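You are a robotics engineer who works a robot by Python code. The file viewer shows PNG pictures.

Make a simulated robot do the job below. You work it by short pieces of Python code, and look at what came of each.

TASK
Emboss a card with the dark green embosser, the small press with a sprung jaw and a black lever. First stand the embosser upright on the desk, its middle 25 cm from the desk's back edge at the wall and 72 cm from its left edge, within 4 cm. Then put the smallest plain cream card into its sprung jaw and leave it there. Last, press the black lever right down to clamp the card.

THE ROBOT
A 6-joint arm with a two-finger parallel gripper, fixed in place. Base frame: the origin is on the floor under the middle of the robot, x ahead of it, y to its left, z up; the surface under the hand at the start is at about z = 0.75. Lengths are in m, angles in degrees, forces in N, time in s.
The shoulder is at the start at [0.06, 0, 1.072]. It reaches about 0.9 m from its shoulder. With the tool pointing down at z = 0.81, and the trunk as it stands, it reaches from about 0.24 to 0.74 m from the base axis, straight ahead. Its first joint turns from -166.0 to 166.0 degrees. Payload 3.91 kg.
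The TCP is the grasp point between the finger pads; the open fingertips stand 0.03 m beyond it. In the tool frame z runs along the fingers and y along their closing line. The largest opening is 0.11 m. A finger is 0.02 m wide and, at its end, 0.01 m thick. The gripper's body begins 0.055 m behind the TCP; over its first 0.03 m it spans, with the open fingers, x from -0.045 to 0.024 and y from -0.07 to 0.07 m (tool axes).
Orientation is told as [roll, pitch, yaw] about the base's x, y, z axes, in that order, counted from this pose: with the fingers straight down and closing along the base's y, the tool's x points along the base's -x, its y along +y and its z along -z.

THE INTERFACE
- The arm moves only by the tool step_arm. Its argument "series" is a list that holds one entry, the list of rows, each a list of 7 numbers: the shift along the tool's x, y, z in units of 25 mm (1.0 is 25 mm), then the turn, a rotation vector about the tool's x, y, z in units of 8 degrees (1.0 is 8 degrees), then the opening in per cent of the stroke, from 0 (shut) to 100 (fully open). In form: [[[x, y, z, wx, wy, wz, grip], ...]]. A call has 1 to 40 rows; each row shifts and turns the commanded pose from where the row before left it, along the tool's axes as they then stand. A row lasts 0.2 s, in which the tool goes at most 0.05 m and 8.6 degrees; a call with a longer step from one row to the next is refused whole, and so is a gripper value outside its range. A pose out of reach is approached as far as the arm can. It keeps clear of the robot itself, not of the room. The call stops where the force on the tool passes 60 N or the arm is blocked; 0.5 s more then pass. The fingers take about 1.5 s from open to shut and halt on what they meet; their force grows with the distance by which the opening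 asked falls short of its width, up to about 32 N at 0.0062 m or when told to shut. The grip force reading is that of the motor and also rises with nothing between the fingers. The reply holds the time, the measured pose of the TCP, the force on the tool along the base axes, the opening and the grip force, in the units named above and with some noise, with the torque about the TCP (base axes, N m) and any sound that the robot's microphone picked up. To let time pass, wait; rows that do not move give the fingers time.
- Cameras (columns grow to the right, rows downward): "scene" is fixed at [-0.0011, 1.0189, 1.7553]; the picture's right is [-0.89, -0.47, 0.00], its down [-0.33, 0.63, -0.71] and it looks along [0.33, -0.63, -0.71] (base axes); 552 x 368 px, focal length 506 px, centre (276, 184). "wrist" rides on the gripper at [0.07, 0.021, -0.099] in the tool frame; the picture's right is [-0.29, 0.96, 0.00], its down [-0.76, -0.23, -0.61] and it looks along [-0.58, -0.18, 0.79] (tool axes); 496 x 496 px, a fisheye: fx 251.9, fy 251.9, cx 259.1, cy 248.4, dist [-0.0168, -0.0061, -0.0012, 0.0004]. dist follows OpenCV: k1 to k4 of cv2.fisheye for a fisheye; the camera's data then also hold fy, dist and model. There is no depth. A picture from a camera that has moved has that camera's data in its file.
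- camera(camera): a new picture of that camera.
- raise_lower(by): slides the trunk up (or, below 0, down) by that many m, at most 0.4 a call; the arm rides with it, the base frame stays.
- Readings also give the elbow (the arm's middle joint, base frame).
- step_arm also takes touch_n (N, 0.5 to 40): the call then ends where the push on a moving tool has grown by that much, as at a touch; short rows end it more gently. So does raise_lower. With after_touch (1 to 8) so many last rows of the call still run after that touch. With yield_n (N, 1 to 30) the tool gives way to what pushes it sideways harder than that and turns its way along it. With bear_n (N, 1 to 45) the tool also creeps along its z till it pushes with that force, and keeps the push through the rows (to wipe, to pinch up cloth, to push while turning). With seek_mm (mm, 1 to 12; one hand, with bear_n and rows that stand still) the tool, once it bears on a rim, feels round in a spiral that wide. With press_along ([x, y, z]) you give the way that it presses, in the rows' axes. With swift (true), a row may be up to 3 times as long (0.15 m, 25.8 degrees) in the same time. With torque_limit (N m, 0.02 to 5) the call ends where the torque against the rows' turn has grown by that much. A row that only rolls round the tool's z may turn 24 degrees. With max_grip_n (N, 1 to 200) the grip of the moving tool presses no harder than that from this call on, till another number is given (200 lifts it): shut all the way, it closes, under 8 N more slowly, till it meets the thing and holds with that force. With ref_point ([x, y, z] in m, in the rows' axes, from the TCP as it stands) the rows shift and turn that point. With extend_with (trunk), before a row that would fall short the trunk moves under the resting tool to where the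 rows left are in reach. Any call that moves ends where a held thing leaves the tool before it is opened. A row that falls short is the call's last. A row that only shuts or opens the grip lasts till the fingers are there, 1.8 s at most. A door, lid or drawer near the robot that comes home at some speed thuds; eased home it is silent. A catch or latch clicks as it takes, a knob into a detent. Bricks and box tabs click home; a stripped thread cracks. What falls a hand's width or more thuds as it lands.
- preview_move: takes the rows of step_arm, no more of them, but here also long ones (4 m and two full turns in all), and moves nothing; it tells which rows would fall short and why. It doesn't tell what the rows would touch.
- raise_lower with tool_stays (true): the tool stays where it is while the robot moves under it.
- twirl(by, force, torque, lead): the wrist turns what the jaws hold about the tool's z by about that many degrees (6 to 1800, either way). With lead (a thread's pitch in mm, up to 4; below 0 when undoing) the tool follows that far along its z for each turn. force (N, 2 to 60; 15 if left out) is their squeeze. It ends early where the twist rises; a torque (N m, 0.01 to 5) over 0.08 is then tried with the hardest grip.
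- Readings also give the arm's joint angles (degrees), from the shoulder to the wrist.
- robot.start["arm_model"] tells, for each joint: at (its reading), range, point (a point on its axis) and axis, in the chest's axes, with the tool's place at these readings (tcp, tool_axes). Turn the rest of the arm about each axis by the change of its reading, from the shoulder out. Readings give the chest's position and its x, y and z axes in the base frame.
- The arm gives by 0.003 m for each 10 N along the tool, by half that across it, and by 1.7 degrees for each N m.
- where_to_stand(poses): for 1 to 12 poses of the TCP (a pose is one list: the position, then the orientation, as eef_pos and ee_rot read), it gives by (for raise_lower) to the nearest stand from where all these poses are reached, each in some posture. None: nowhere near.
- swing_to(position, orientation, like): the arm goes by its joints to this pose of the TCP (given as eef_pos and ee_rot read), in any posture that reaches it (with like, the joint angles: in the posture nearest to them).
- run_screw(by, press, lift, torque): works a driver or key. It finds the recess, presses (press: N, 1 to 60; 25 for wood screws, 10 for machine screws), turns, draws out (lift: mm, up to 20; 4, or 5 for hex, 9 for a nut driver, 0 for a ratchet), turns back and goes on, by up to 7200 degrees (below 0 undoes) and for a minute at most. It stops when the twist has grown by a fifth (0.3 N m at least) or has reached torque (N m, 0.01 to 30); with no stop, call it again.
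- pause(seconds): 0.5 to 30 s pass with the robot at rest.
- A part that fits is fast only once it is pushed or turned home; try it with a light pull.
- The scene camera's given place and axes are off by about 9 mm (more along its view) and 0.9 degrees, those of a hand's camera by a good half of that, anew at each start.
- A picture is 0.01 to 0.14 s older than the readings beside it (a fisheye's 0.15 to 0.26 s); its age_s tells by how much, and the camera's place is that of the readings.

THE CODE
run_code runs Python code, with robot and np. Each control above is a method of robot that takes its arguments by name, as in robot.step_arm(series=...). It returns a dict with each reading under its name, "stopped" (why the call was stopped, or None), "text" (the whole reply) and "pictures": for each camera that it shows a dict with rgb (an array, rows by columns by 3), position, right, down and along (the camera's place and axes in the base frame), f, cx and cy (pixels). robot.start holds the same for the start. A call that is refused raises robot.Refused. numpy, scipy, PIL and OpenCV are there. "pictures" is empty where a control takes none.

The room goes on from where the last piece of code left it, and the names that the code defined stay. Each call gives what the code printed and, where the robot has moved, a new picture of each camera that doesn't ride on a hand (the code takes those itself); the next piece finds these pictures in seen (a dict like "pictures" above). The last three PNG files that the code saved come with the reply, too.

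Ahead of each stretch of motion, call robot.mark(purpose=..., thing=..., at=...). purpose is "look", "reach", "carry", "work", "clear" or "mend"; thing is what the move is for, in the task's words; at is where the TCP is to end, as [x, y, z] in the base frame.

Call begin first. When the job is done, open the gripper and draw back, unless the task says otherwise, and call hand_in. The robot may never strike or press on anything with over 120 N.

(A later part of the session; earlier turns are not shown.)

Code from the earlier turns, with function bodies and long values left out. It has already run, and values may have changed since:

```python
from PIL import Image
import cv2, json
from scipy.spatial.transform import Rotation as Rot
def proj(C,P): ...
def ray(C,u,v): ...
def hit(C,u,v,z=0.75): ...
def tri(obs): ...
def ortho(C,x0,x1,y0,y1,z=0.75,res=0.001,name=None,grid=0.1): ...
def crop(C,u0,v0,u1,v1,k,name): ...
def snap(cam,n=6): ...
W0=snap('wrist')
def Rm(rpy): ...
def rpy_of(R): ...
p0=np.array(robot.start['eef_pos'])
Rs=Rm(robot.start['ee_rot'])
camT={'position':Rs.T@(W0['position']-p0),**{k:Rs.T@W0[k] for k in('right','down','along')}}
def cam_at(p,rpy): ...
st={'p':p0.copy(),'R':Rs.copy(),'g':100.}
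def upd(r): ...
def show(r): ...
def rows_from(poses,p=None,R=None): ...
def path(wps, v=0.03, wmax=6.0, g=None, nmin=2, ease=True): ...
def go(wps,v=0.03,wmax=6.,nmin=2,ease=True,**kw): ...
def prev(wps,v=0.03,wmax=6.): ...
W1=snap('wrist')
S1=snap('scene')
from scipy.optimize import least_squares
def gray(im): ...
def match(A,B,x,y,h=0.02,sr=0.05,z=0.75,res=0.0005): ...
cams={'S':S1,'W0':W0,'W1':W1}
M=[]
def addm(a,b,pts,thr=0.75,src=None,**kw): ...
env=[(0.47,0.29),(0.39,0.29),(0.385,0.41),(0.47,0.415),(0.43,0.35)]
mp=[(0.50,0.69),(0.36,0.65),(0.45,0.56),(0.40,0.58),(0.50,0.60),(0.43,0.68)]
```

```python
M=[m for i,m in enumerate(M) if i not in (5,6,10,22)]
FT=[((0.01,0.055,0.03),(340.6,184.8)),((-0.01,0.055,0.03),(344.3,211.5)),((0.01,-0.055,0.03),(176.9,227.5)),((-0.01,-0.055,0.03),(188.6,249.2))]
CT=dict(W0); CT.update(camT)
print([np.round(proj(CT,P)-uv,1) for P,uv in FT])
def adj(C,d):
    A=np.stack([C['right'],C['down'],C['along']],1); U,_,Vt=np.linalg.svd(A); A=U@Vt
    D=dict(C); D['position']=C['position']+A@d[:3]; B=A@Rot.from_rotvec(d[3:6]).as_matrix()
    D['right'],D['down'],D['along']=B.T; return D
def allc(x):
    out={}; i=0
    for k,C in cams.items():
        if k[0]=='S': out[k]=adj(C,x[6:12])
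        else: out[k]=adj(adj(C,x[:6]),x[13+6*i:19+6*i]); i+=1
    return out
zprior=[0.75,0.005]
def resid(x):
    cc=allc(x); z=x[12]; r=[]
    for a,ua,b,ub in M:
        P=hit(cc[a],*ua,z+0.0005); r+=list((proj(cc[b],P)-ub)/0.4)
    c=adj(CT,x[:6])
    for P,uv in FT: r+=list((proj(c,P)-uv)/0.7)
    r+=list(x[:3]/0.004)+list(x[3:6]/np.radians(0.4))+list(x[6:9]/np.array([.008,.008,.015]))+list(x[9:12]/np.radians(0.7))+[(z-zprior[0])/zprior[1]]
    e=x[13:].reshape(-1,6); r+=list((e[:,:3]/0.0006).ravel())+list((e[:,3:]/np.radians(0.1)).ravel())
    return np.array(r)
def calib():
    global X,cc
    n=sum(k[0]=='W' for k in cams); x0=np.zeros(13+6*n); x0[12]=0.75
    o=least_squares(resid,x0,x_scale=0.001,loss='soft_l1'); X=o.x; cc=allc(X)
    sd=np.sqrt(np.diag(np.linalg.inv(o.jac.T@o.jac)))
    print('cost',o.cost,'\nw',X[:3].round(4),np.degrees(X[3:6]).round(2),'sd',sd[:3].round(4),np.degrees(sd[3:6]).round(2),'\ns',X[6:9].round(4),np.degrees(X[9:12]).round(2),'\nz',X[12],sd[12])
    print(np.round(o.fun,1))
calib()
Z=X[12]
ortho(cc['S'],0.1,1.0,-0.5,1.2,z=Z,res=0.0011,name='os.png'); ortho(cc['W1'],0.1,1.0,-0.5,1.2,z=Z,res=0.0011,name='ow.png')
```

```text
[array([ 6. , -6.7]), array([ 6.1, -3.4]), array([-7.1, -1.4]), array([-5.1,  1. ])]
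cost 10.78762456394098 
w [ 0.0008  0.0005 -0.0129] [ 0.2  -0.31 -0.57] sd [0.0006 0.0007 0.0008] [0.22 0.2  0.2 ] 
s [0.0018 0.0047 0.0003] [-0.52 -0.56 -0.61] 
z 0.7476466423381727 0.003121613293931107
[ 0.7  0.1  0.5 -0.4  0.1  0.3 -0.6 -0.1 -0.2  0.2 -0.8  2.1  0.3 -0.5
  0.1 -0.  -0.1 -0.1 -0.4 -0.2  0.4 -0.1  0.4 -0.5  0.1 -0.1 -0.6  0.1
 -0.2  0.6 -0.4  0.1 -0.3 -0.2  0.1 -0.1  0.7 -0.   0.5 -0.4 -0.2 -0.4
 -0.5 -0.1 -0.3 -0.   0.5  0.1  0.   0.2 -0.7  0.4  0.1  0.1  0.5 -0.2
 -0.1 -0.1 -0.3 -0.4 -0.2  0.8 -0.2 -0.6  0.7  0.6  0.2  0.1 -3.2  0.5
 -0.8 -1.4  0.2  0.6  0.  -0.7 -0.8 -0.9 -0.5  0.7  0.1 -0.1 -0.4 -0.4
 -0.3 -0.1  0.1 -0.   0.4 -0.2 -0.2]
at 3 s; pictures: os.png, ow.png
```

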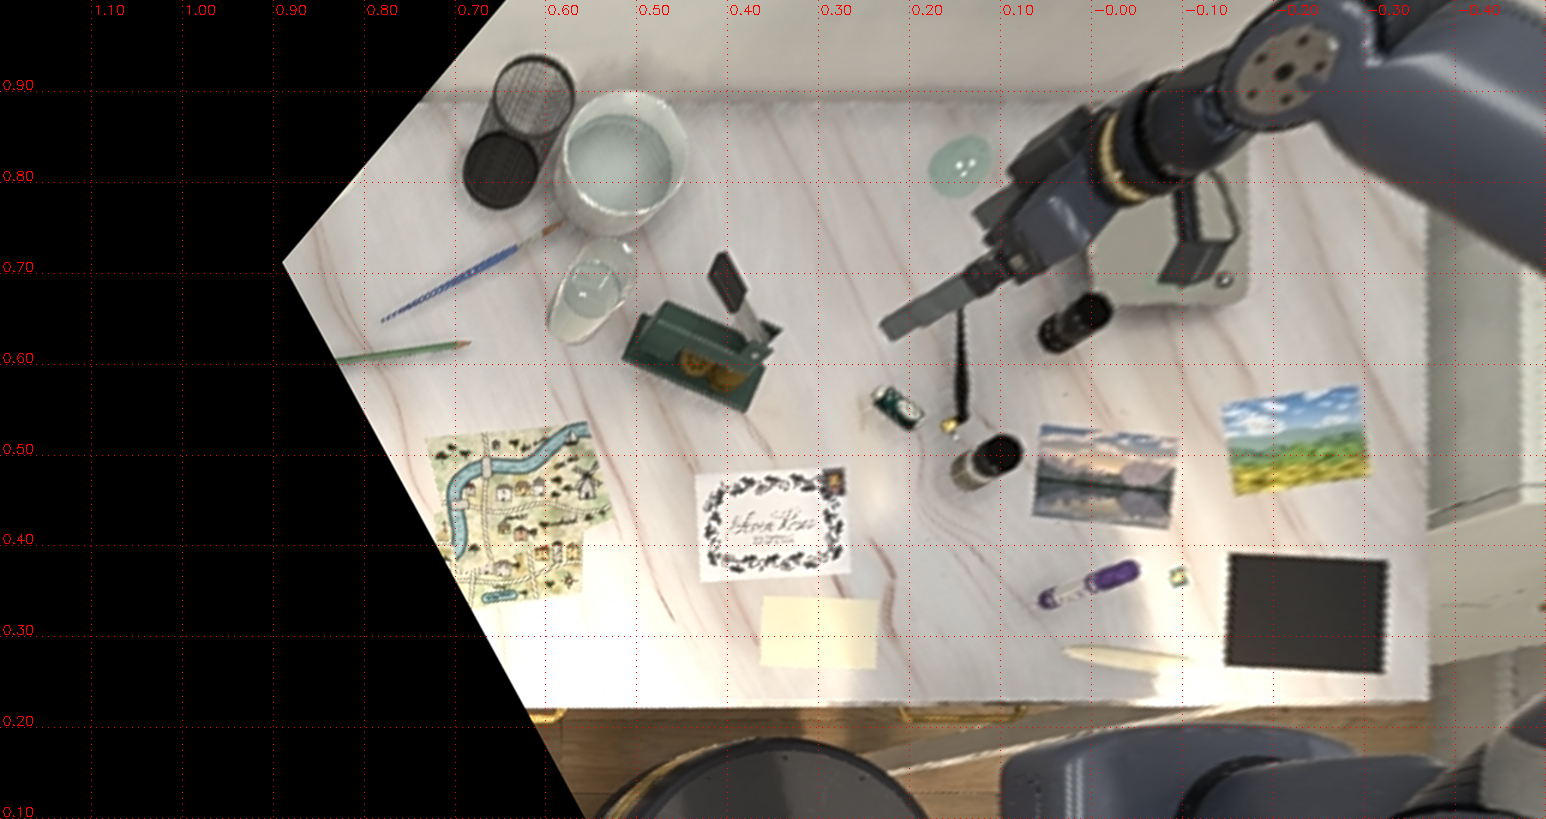

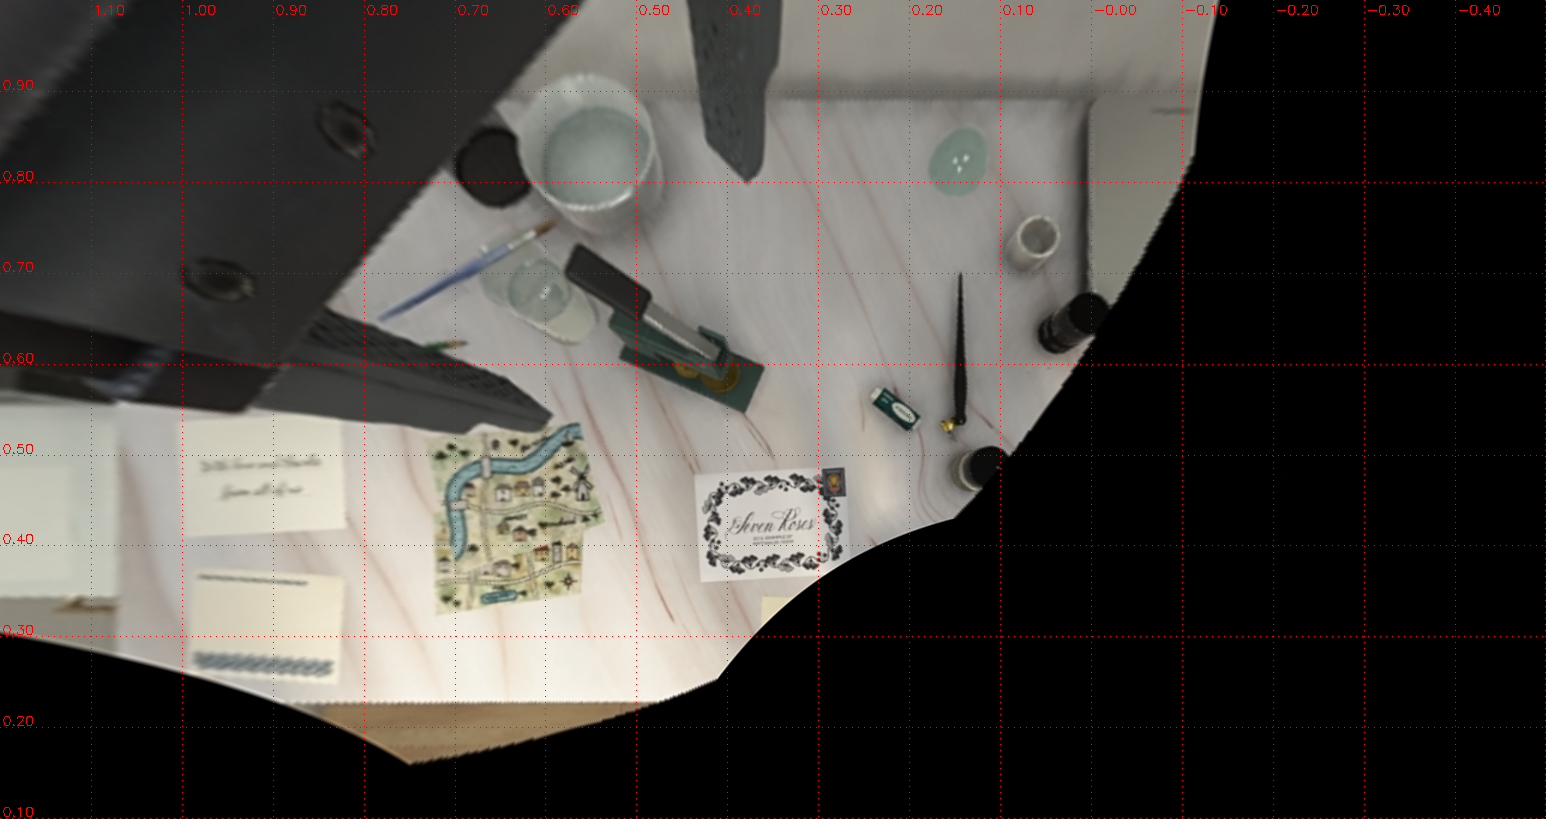

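```python
def cp(o,k,u,v): return (o[0]+u/k-0.5,o[1]+v/k-0.5)
F={'base_fn':((925,462),(338,103)),'base_ff':((795,308),(105,262)),'base_bn':((305,808),(723,640)),'top_bn':((265,598),(668,772)),
'h_end_n':((250,310),(685,990)),'h_end_f':((195,238),(570,1052)),'h_st_f':((425,232),(422,785)),'h_st_n':((478,298),(535,730)),'pin':((712,323),(393,418)),'cheek_f':((688,182),(220,472)),'cheek_fb':((585,238),(300,578)),'col_foot':((465,630),(567,540))}
E={}
for k,(a,b) in F.items():
    E[k],e=tri([(cc['S'],*cp((130,190),12,*a)),(cc['W1'],*cp((200,110),8,*b))]); print(k,E[k].round(4),e)
ax=E['base_bn']-E['base_fn']; ax[2]=0; print(np.linalg.norm(ax),np.degrees(np.arctan2(ax[1],ax[0]))); ax/=np.linalg.norm(ax); lat=np.array([-ax[1],ax[0],0])
cen=(E['base_bn']+E['base_ff'])/2; cen[2]=Z; print(cen)
for k in E: d=E[k]-cen; print(k,np.round([d@ax,d@lat,d[2]],4))
crop(S1,95,215,150,285,12,'g.png'); crop(W1,270,195,335,265,12,'g2.png')
```

```text
base_fn [0.5451 0.3812 0.7498] [array([0.2, 0.1]), array([-0.1,  0.4])]
base_ff [0.5955 0.3589 0.7502] [array([-0.2, -0.1]), array([ 0.1, -0.4])]
base_bn [0.6044 0.5174 0.7514] [array([-0., -0.]), array([ 0. , -0.1])]
top_bn [0.6154 0.5036 0.7977] [array([-0.1, -0.1]), array([ 0.1, -0.2])]
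h_end_n [0.6104 0.4919 0.8751] [array([0.2, 0.2]), array([-0.2,  0.4])]
h_end_f [0.6314 0.4827 0.876 ] [array([-0., -0.]), array([ 0., -0.])]
h_st_f [0.6135 0.4417 0.8471] [array([-0.1, -0.1]), array([ 0.1, -0.2])]
h_st_n [0.5931 0.4512 0.8479] [array([-0.1, -0.1]), array([ 0.1, -0.2])]
pin [0.5718 0.41   0.8101] [array([-0.1, -0. ]), array([ 0. , -0.1])]
cheek_f [0.5917 0.3877 0.8205] [array([0.1, 0.1]), array([-0.1,  0.2])]
cheek_fb [0.6023 0.4101 0.8203] [array([-0.2, -0.1]), array([ 0.2, -0.4])]
col_foot [0.5985 0.47   0.7597] [array([-0., -0.]), array([ 0. , -0.1])]
0.14860421768218232 66.48070722204912
[0.59993995 0.43818019 0.74764664]
base_fn [-0.0742  0.0276  0.0022]
base_ff [-0.0744 -0.0276  0.0025]
base_bn [0.0744 0.0276 0.0037]
top_bn [0.0662 0.0119 0.05  ]
h_end_n [0.0534 0.0119 0.1274]
h_end_f [ 0.0534 -0.011   0.1284]
h_st_f [ 0.0086 -0.011   0.0994]
h_st_n [0.0092 0.0115 0.1003]
pin [-0.0371  0.0146  0.0625]
cheek_f [-0.0496 -0.0126  0.0729]
cheek_fb [-0.0248 -0.0134  0.0726]
col_foot [0.0286 0.0141 0.0121]
at 3 s; pictures: g.png, g2.png
```

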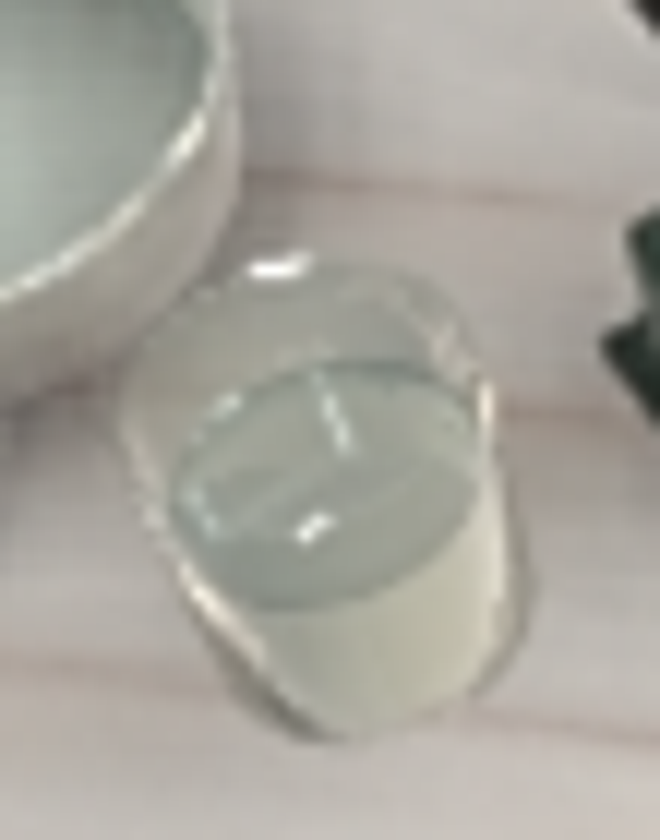

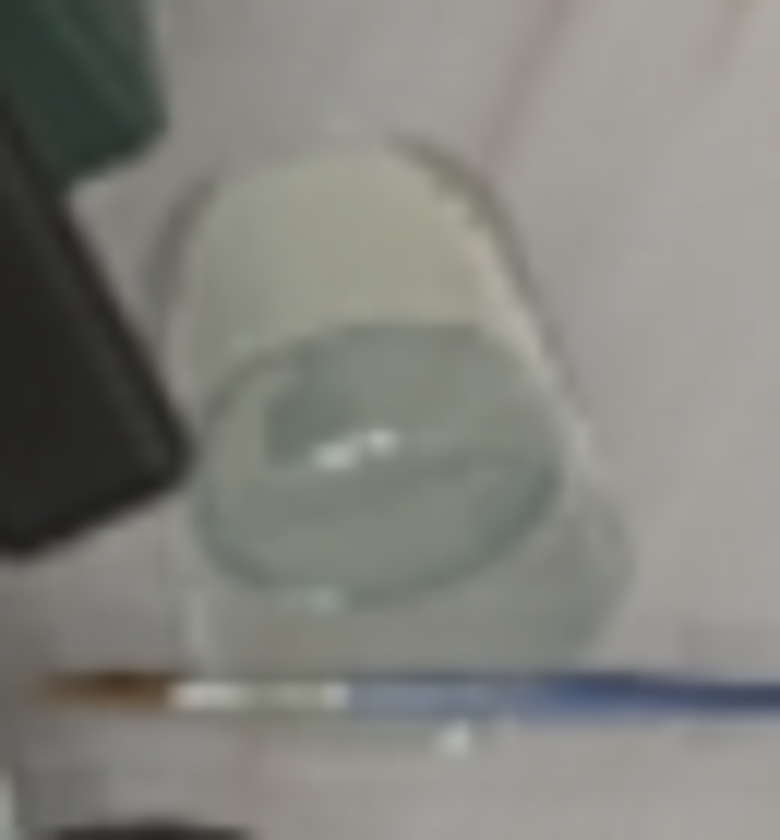

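```python
def L(a,l,h): return cen+a*ax+l*lat+np.array([0,0,h])
def loc(P): d=np.asarray(P)-cen; return np.round([d@ax,d@lat,d[2]],4)
def fitc(obs,x0):
    def f(x):
        r=[]
        for C,pts in obs:
            for uv in pts:
                q=hit(C,*uv,cen[2]+x[1])-L(x[0],0,x[1]); r.append((np.linalg.norm(q)-x[2])*1000)
        return r
    o=least_squares(f,x0,x_scale=.001); print(o.x.round(4),o.fun.round(1))
sc_=lambda P:[cp((130,190),12,*p) for p in P]; wc_=lambda P:[cp((200,110),8,*p) for p in P]
fitc([(cc['S'],sc_([(475,570),(510,598),(560,603),(610,578),(640,530),(632,490)])),(cc['W1'],wc_([(440,395),(475,393),(510,420),(527,465),(515,505)]))],[0,0.01,0.018])
fitc([(cc['S'],sc_([(645,490),(700,510),(750,492),(785,455),(793,420),(780,385)])),(cc['W1'],wc_([(235,360),(250,305),(290,272),(340,265),(395,285),(432,335),(438,380)]))],[-0.037,0.01,0.018])
fitc([(cc['S'],sc_([(660,520),(705,538),(755,520)])),(cc['W1'],wc_([(250,285),(290,255),(340,245),(395,265),(432,315)]))],[-0.037,0.01,0.018])
print('water centre',tri([(cc['S'],*cp((95,215),12,325,485)),(cc['W1'],*cp((270,195),12,380,462))]))
print('rim centre',tri([(cc['S'],*cp((95,215),12,305,400)),(cc['W1'],*cp((270,195),12,412,600))]))
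def tcp_from_tip(tip,rpy): return np.array(tip)-0.03*Rm(rpy)[:,2]
yawE=np.degrees(np.arctan2(ax[1],ax[0]))
for tau in (10,15,20,25):
    rp=(0,-tau,yawE); g=tcp_from_tip(L(0.018,0,0.026),rp); wr=g-0.205*Rm(rp)[:,2]
    print(tau,g.round(4),np.linalg.norm(wr-[0.06,0,1.072]))
```

```text
[0.0005 0.009  0.0186] [-0.8  0.1  0.9  0.  -0.1  0.5 -1.4  0.6  0.1  0.1  0. ]
[-0.0353  0.0151  0.0199] [-1.9  1.5  1.2  0.7  0.5  0.9 -0.6 -0.6 -0.3 -0.8 -1.1 -0.7  1.1]
[-0.0359  0.0037  0.0187] [-1.9  1.2  0.7  0.3 -0.5 -0.4 -0.4  1. ]
water centre (array([0.64948648, 0.57181224, 0.79403153]), [array([0.1, 0.1]), array([-0.1,  0.2])])
rim centre (array([0.64800335, 0.57141304, 0.82311323]), [array([-0.3, -0.3]), array([ 0.3, -0.5])])
10 [0.605  0.4499 0.8032] 0.6785134572881808
15 [0.604  0.4476 0.8026] 0.6615127802348384
20 [0.603  0.4453 0.8018] 0.6453191082264702
25 [0.6021 0.4431 0.8008] 0.6301224876966137
at 3 s; pictures: none, as the robot has not moved
```

```python
rpG=(0,-25,yawE); gE=tcp_from_tip(L(0.018,0,0.026),rpG); pre=gE-0.10*Rm(rpG)[:,2]-0.015*ax
robot.mark(purpose='reach',thing='dark green embosser',at=[float(v) for v in gE])
r=go([(pre,rpG,65)])
def wsnap(k,n=8):
    C=snap('wrist',n); C['pose']=(st['p'].copy(),st['R'].copy()); cams[k]=C; cc[k]=adj(C,X[:6]); return C
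W2=wsnap('W2'); crop(W2,0,0,496,496,2,'w.png')
u,v=proj(cc['W2'],L(-0.02,0,0.02)).astype(int); print(u,v); crop(W2,u-60,v-70,u+60,v+50,8,'c.png')
```

```text
{'stopped': None, 'time': 5.2, 'eef_pos': [0.5787, 0.3905, 0.8929], 'ee_rot': [-0.5, -25.0, 66.7], 'contact_force': [0.7, 0.7, 0.5], 'wrist_torque': [0.01, -0.04, 0.02], 'gripper_width': 0.0712, 'grip_force': 0.0, 'joint angles': [-32.8, 60.4, 0.0, 60.9, 21.2, 39.1, -48.0], 'chest position': [0.0002, 0.0008, 1.0729]}
253 145
at 5 s; pictures: scene, w.png, c.png
```

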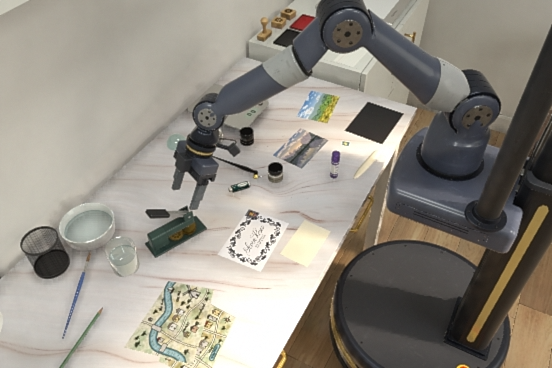

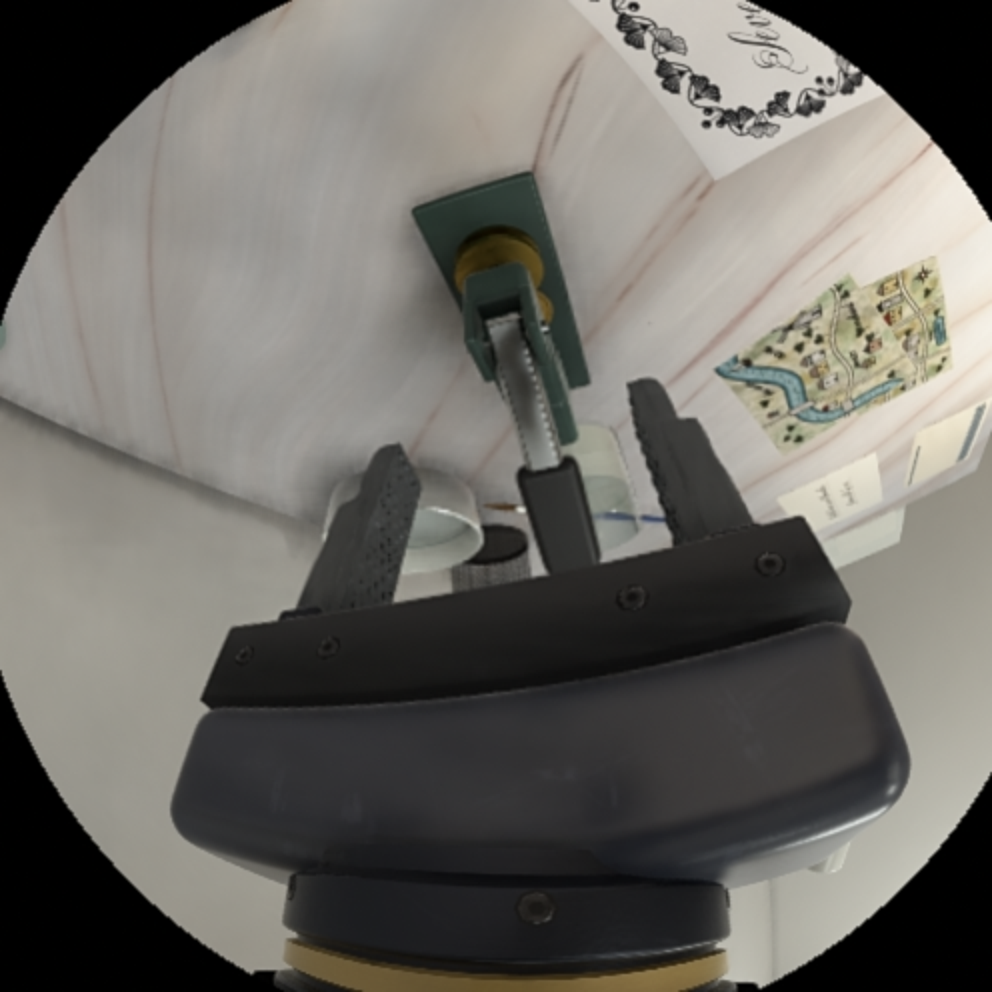

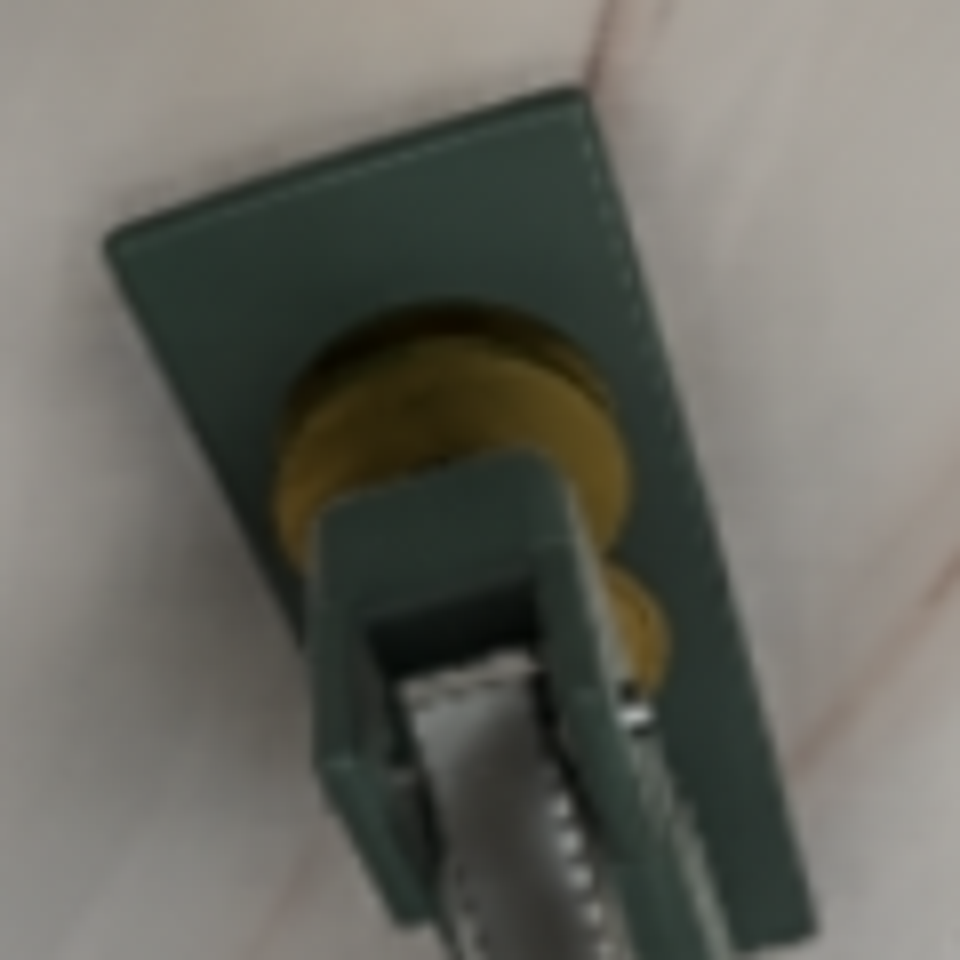

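```python
addm('W1','W2',[(0.465,0.42),(0.46,0.36),(0.43,0.415),(0.50,0.69),(0.36,0.65),(0.45,0.56),(0.40,0.58),(0.50,0.60),(0.43,0.68),(0.42,0.825),(0.36,0.83),(0.46,0.92)],thr=0.8,src=cc,sr=0.008,h=0.015,z=Z)
FT+=[((0.01,0.0356,0.03),(313.2,190.3)),((0.01,-0.0356,0.03),(199.7,221.2))][:0]
calib(); Z=X[12]
def boxe(a0,a1,l0,l1,h0,h1):
    c=[(a,l,h) for a in(a0,a1) for l in(l0,l1) for h in(h0,h1)]
    return [np.linspace(c[i],c[j],12) for i in range(8) for j in range(i) if bin(i^j).count('1')==1]
def circ(a,h,r_): t=np.linspace(0,2*np.pi,60); return [np.stack([a+r_*np.cos(t),r_*np.sin(t),0*t+h],1)]
def overlay(C,lines,box,k,name,gam=0.7,Lf=None):
    Lf=Lf or L
    u0,v0,u1,v1=box
    im=np.array(Image.fromarray(C['rgb'][v0:v1,u0:u1]).resize(((u1-u0)*k,(v1-v0)*k),Image.BICUBIC)); im=(255*(im/255.)**gam).astype(np.uint8)
    for ln in lines:
        uv=(proj(C,np.array([Lf(*p) for p in ln]))-[u0,v0]+0.5)*k
        cv2.polylines(im,[uv.round().astype(np.int32)],False,(255,0,0),1)
    if name: Image.fromarray(im).save(name)
    return im
F2={'base_fn':(585,88),'base_ff':(103,240),'base_bn':(820,935),'pin':(640,708),'cheek_f':(318,770),'cheek_fb':(397,925)}
for k,(a,b) in F.items():
    o=[(cc['S'],*cp((130,190),12,*a)),(cc['W1'],*cp((200,110),8,*b))]
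    if k in F2: o.append((cc['W2'],*cp((193,75),8,*F2[k])))
    E[k],e=tri(o); print(k,loc(E[k]),e)
model=boxe(-.0745,.0745,-.0276,.0276,0,.005)+boxe(-.05,.066,-.013,.013,.035,.05)+boxe(-.05,-.025,-.013,.013,.05,.073)
overlay(cc['W2'],model,(193,75,313,235),7,'c.png');
```

```text
W1 W2 (0.465, 0.42) 0.99 0.0015 0.003
W1 W2 (0.46, 0.36) 0.9 0.0015 0.0035
W1 W2 (0.43, 0.415) 0.99 0.001 0.003
W1 W2 (0.5, 0.69) 0.99 0.002 0.004
W1 W2 (0.36, 0.65) 0.97 0.0015 0.003
W1 W2 (0.45, 0.56) 0.86 0.0005 0.006
W1 W2 (0.4, 0.58) 0.99 0.0015 0.003
W1 W2 (0.5, 0.6) 0.98 0.002 0.004
W1 W2 (0.43, 0.68) 0.98 0.0015 0.004
W1 W2 (0.42, 0.825) 0.97 0.0025 0.0035
W1 W2 (0.36, 0.83) 0.99 0.002 0.0025
W1 W2 (0.46, 0.92) 0.96 0.0025 0.0045
cost 18.765777916301122 
w [ 0.0003 -0.     -0.0135] [ 0.01 -0.15 -0.53] sd [0.0006 0.0006 0.0008] [0.18 0.18 0.18] 
s [0.0044 0.0025 0.0001] [-0.59 -0.74 -0.59] 
z 0.7492081136024245 0.0018867991694464972
[ 0.9  0.   0.6 -0.5  0.2  0.2 -0.6 -0.  -0.   0.2 -0.8  2.2  0.3 -0.4
 -0.1  0.3 -0.  -0.3 -0.5 -0.4  0.5 -0.3  0.5 -0.6  0.3 -0.1 -0.6  0.2
 -0.5  0.7 -0.8  0.3 -0.3 -0.   0.2 -0.2  0.9 -0.1  0.3 -0.5  0.1 -0.5
 -0.4  0.  -0.2 -0.2  0.2  0.1 -0.1 -0.1 -0.7  0.5  0.1  0.   0.4 -0.
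 -0.3 -0.2  0.6  0.  -0.1 -1.8 -0.2  0.4  0.   0.   0.1  0.5 -2.4 -2.1
  0.3  0.6  0.2 -0.3 -0.2 -0.   0.5 -0.   0.1  0.6  0.2 -0.2 -0.6 -0.2
 -0.6  0.8 -0.  -0.6  0.9  0.4  0.1 -0.  -3.4  0.  -0.4 -1.3  0.5  0.3
  0.  -0.8 -1.1 -0.8 -0.2  1.7  0.2 -0.2 -0.1  0.1  0.2 -0.2 -0.8 -1.4
 -0.1  0.3 -0.1 -0.4 -0.3 -0.2  0.8  0.3  0.1]
base_fn [-0.0726  0.0274  0.0039] [array([0.3, 0.1]), array([-0.1,  0.6]), array([ 0.1, -0.2])]
base_ff [-0.0727 -0.0275  0.0044] [array([-0.2, -0.1]), array([ 0.1, -0.1]), array([ 0.1, -0.3])]
base_bn [0.0759 0.0277 0.0061] [array([-0. , -0.1]), array([0.1, 0.1]), array([-0. , -0.3])]
top_bn [0.0675 0.0118 0.0517] [array([-0., -0.]), array([ 0. , -0.1])]
h_end_n [0.0545 0.0117 0.1288] [array([0.3, 0.2]), array([-0.3,  0.6])]
h_end_f [ 0.0545 -0.0112  0.1298] [array([0.1, 0.1]), array([-0.1,  0.1])]
h_st_f [ 0.0098 -0.0112  0.1007] [array([-0., -0.]), array([ 0., -0.])]
h_st_n [0.0104 0.0113 0.1016] [array([-0., -0.]), array([ 0., -0.])]
pin [-0.0356  0.0152  0.0652] [array([ 0.1, -0.1]), array([0.5, 0.3]), array([-0.5, -0.6])]
cheek_f [-0.0481 -0.0127  0.075 ] [array([ 0.1, -0.1]), array([-0.1,  0.7]), array([ 0.6, -1.2])]
cheek_fb [-0.0234 -0.0135  0.0743] [array([-0.2, -0.1]), array([ 0.1, -0.1]), array([ 0.1, -0.4])]
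col_foot [0.03   0.014  0.0137] [array([0., 0.]), array([-0.,  0.])]
at 5 s; pictures: c.png
```

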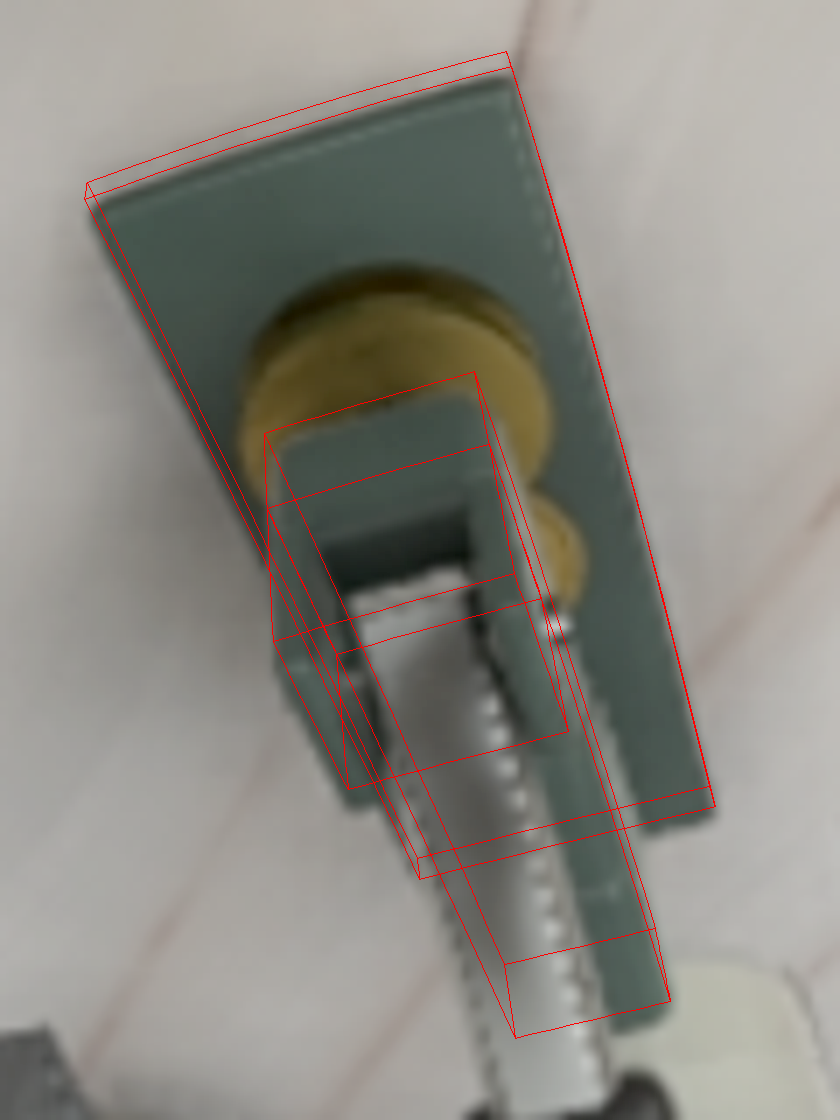

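```python
cen=cen+0.0016*ax; cen[2]=0.7495
gE=tcp_from_tip(L(0.018,0,0.026),rpG)
r=go([(gE,rpG,50)],v=0.018)
W3=wsnap('W3')
def grip(g,n=1,**kw):
    r=robot.step_arm(series=[[[0,0,0,0,0,0,g]]*n],**kw); upd(r); st['g']=g; show(r); return r
if r['stopped'] is None and np.linalg.norm(r['contact_force'])<4:
    r=grip(0)
W3b=snap('wrist'); crop(W3b,0,0,496,496,2,'w.png')
u,v=proj(cc['W3'],L(-0.04,0,0.015)).astype(int); print(u,v); box3=(u-80,max(v-75,0),u+80,max(v-75,0)+140); print(box3); overlay(cc['W3'],[],box3,7,'c.png');
```

```text
{'stopped': None, 'time': 7.4, 'eef_pos': [0.6016, 0.4435, 0.8017], 'ee_rot': [0.4, -24.8, 66.3], 'contact_force': [0.6, -0.9, -0.1], 'wrist_torque': [0.01, 0.0, -0.03], 'gripper_width': 0.0551, 'grip_force': 0.1, 'joint angles': [-35.4, 77.3, 0.0, 42.6, 20.1, 40.4, -44.0], 'chest position': [0.0003, 0.0009, 1.0729]}
{'stopped': None, 'time': 8.1, 'eef_pos': [0.6011, 0.4438, 0.8021], 'ee_rot': [0.1, -25.1, 66.4], 'contact_force': [-0.1, 2.2, 0.9], 'wrist_torque': [0.13, -0.08, 0.03], 'gripper_width': 0.0278, 'grip_force': 32.0, 'joint angles': [-35.5, 77.0, 0.0, 43.1, 20.1, 39.7, -44.2], 'chest position': [0.0003, 0.0011, 1.0729]}
225 140
(np.int64(145), np.int64(65), np.int64(305), np.int64(205))
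at 8 s; pictures: scene, w.png, c.png
```

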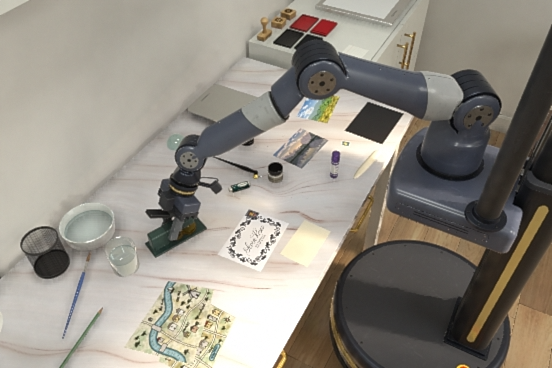

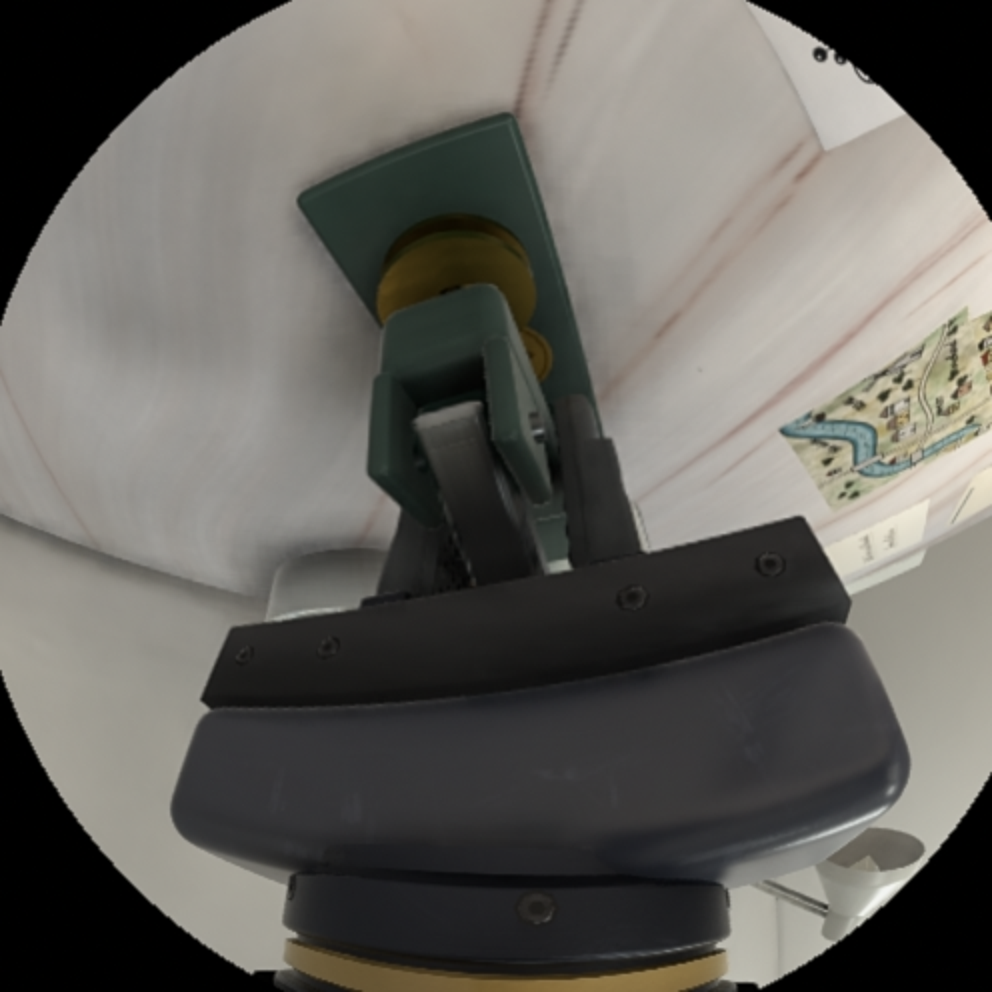

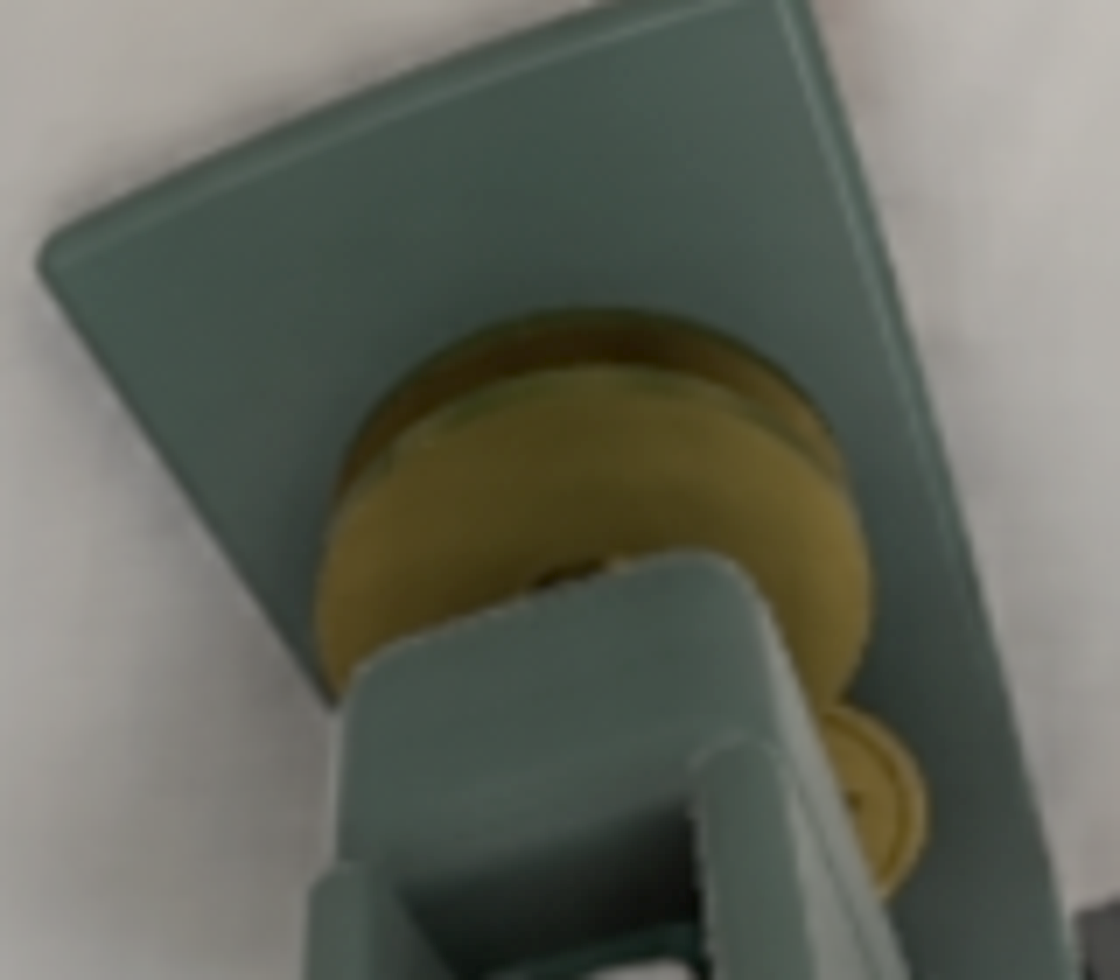

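```python
cenA,axA,latA=cen.copy(),ax.copy(),lat.copy()
pG,RG=st['p'].copy(),st['R'].copy()
tgt=np.array([0.640,0.352,cen[2]]); yawT=10.
Rz=Rot.from_euler('z',yawT-yawE,degrees=True).as_matrix()
pT=tgt+Rz@(pG-cen); RT=Rz@RG; up=np.array([0,0,1.])
def mid(f,h):
    Q=Rot.from_euler('z',(yawT-yawE)*f,degrees=True).as_matrix()
    return (cen+(tgt-cen)*f+Q@(pG-cen)+h*up, Q@RG)
wps=[mid(0.0,0.02),mid(0.5,0.035),mid(0.97,0.022),mid(1,0.009)]
prev(wps,v=0.015,wmax=5)
robot.mark(purpose='carry',thing='dark green embosser',at=[float(v) for v in pT])
r=go(wps,v=0.015,wmax=5)
Wc=snap('wrist'); Image.fromarray(np.hstack([W3b['rgb'],Wc['rgb']])).resize((1488,744)).save('w.png'); print(pT,rpy_of(RT))
```

```text
16 every row is in reach
{'stopped': None, 'time': 11.7, 'eef_pos': [0.6451, 0.3528, 0.8101], 'ee_rot': [0.1, -24.8, 10.3], 'contact_force': [0.2, 0.0, -8.1], 'wrist_torque': [-0.01, 0.0, -0.02], 'gripper_width': 0.0278, 'grip_force': 31.9, 'joint angles': [-33.9, 72.7, 0.0, 50.9, -17.0, 34.5, 35.8], 'chest position': [0.003, 0.0007, 1.0709]}
[0.64375014 0.35385839 0.8021    ] [  0.1        -25.1          9.91929278]
at 12 s; pictures: scene, w.png
```

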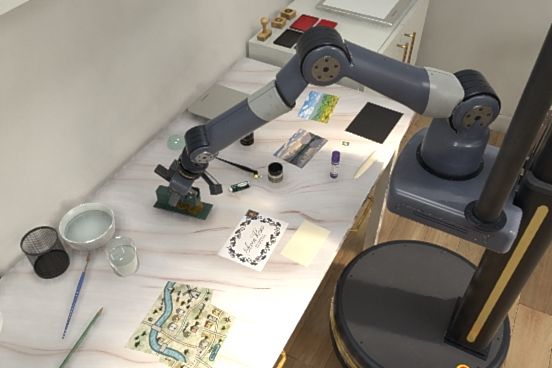

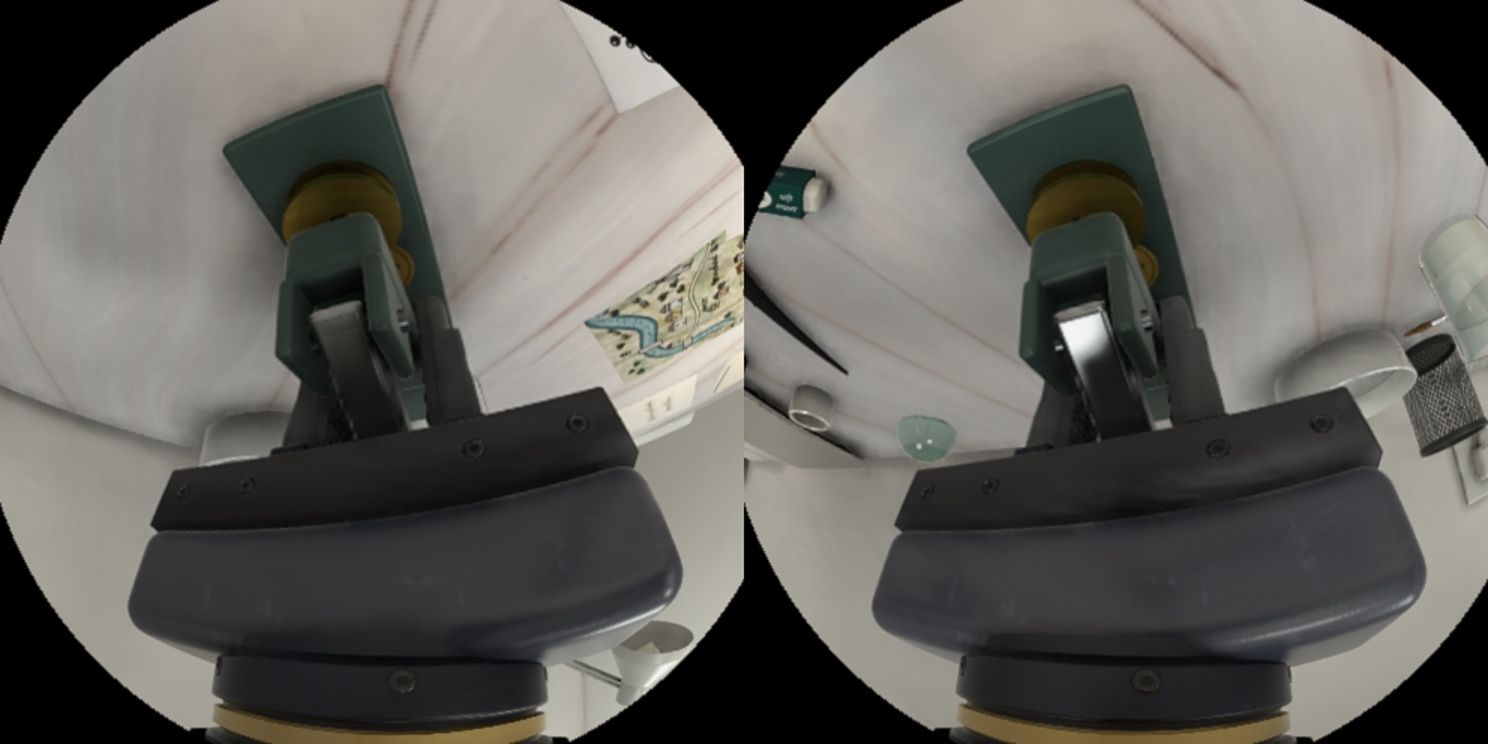

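```python
r=go([(st['p']-0.012*up,st['R'])],v=0.002,ease=False,touch_n=5)
```

```text
{'stopped': "stopped in row 7: the force on the tool changed by as much as was asked; the commanded pose now lies on the row's line, as far along as the tool got", 'time': 13.8, 'eef_pos': [0.6458, 0.3545, 0.8038], 'ee_rot': [0.0, -25.2, 10.4], 'contact_force': [-1.6, -0.1, -4.0], 'wrist_torque': [0.03, 0.2, 0.04], 'gripper_width': 0.0278, 'grip_force': 32.2, 'joint angles': [-34.0, 73.8, 0.0, 50.4, -17.7, 33.7, 36.5], 'chest position': [0.0029, 0.0006, 1.0709]}
at 14 s; pictures: scene
```

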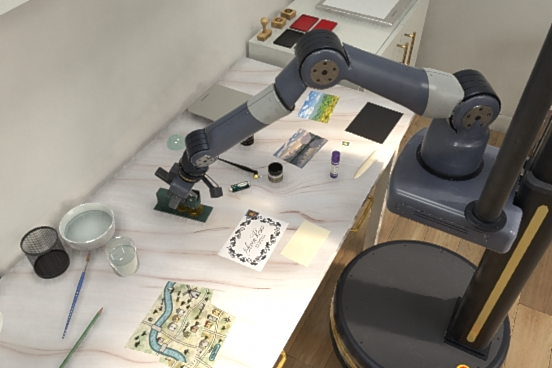

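```python
r=go([(st['p']-0.002*up,st['R'])],v=0.001,ease=False)
pRel,RRel=st['p'].copy(),st['R'].copy()
if r['contact_force'][2]>-3:
    back=pRel-0.085*RRel[:,2]
    robot.mark(purpose='clear',thing='dark green embosser',at=[float(v) for v in back])
    grip(55)
    W4=wsnap('W4'); crop(W4,0,0,496,496,2,'w.png')
im=ortho(cc['W0'],0.24,0.37,0.21,0.39,z=0.75,res=0.0002,grid=0.02,name='card.png')
```

```text
{'stopped': None, 'time': 15.0, 'eef_pos': [0.6458, 0.3544, 0.8037], 'ee_rot': [0.0, -25.2, 10.3], 'contact_force': [1.9, 1.4, -0.4], 'wrist_torque': [-0.11, -0.29, 0.11], 'gripper_width': 0.0278, 'grip_force': 31.6, 'joint angles': [-34.1, 73.9, 0.0, 50.3, -17.9, 33.8, 36.8], 'chest position': [0.0027, 0.0004, 1.071]}
{'stopped': None, 'time': 16.2, 'eef_pos': [0.6461, 0.3544, 0.8038], 'ee_rot': [0.0, -25.0, 10.2], 'contact_force': [-0.6, -0.1, -0.3], 'wrist_torque': [-0.03, 0.01, 0.0], 'gripper_width': 0.0605, 'grip_force': 0.1, 'joint angles': [-34.1, 74.0, 0.0, 50.1, -17.8, 34.0, 36.8], 'chest position': [0.0026, 0.0005, 1.0709]}
at 16 s; pictures: scene, w.png, card.png
```

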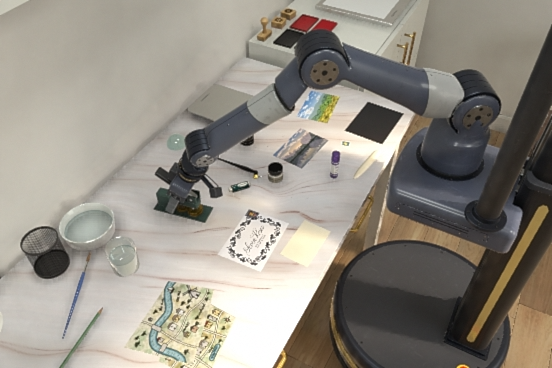

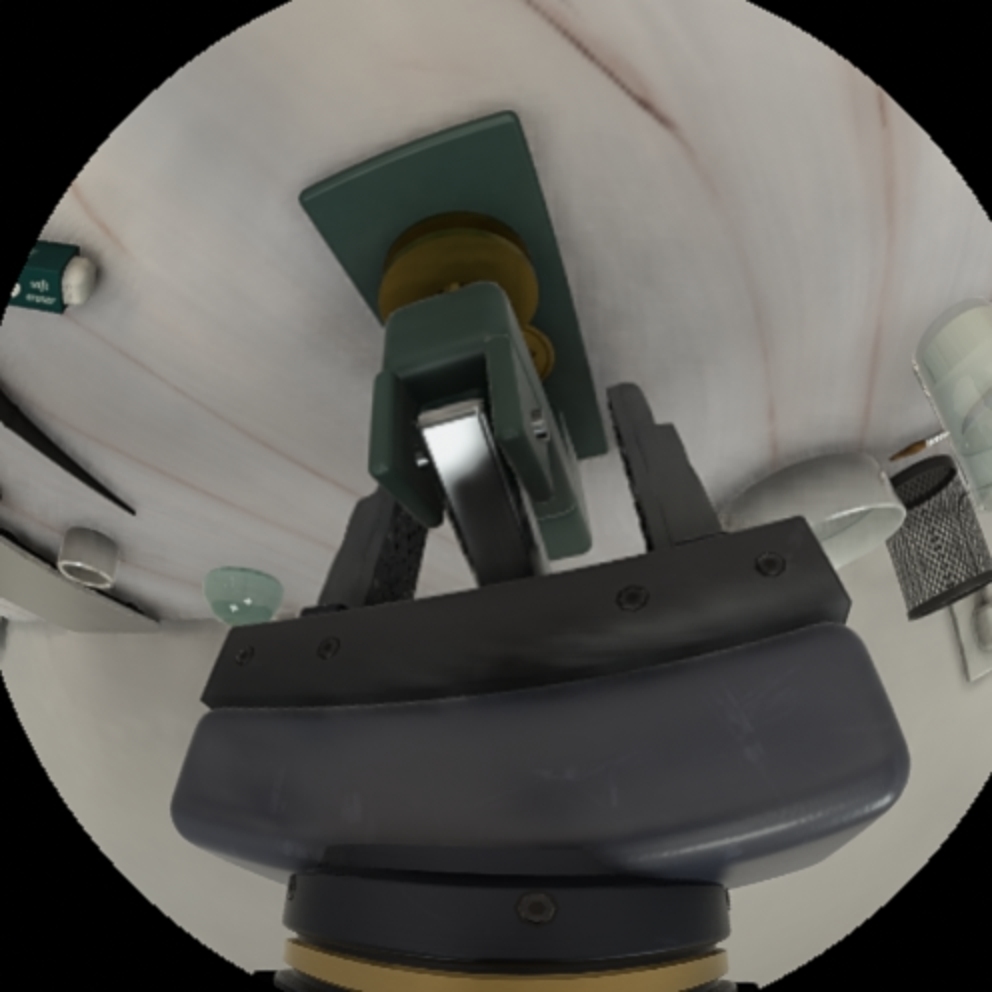

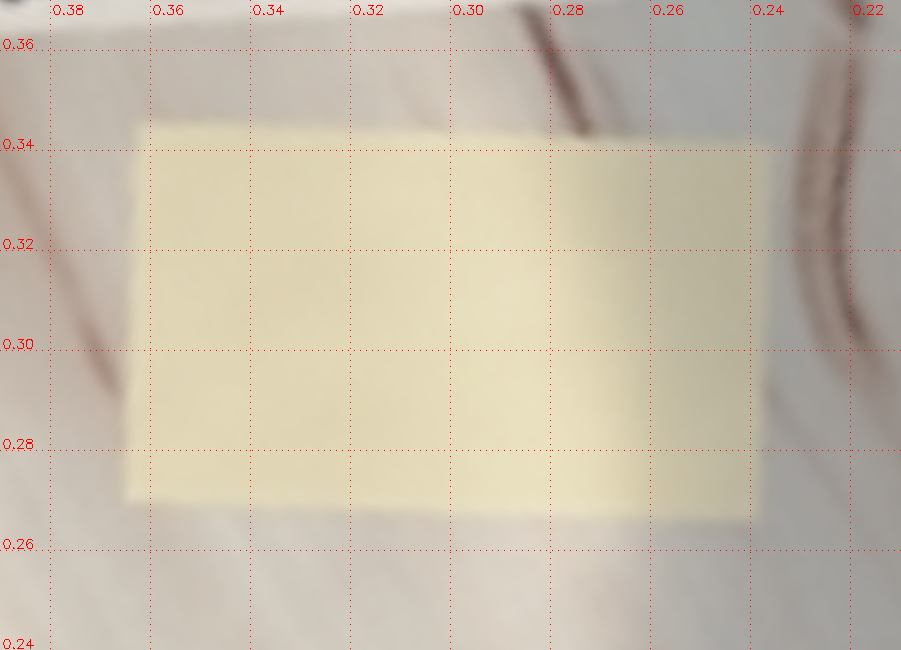

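```python
cardc=np.array([0.3057,0.3004,0.75]); yawC=88.2; dC=np.array([np.cos(np.radians(yawC)),np.sin(np.radians(yawC)),0])
gC=cardc-0.022*dC+0.03*up
r=go([(pRel-0.075*RRel[:,2]+np.array([-0.01,-0.002,0]),RRel,65)],v=0.025)
robot.mark(purpose='reach',thing='smallest plain cream card',at=[float(v) for v in gC])
wps=[((0.53,0.333,0.895),(0,-18,16),75),((0.35,0.287,0.865),(0,-3,76),88),(gC+0.03*up,(0,0,yawC),88)]
prev(wps,v=0.035,wmax=7)
r=go(wps,v=0.035,wmax=7)
W5=wsnap('W5'); crop(W5,0,0,496,496,2,'w.png')
S2=snap('scene',12); crop(S2,145,160,225,230,12,'c.png')
im=ortho(cc['W5'],0.24,0.37,0.21,0.39,z=0.75,res=0.0002,grid=0.02,name='card.png')
```

```text
{'stopped': None, 'time': 17.9, 'eef_pos': [0.604, 0.3455, 0.8674], 'ee_rot': [0.0, -25.0, 10.3], 'contact_force': [0.3, 0.5, -0.3], 'wrist_torque': [0.06, -0.03, 0.0], 'gripper_width': 0.072, 'grip_force': 0.0, 'joint angles': [-35.8, 61.6, 0.0, 63.5, -19.4, 33.6, 39.7], 'chest position': [0.0013, 0.0014, 1.0712]}
16 every row is in reach
{'stopped': None, 'time': 22.1, 'eef_pos': [0.3063, 0.2806, 0.8074], 'ee_rot': [-0.2, 0.1, 88.1], 'contact_force': [0.7, -0.5, -0.5], 'wrist_torque': [-0.01, 0.01, 0.02], 'gripper_width': 0.097, 'grip_force': 0.1, 'joint angles': [-48.8, 49.6, 0.0, 105.6, -0.2, 24.7, -39.0], 'chest position': [0.0008, 0.0014, 1.0712]}
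at 22 s; pictures: scene, w.png, c.png, card.png
```

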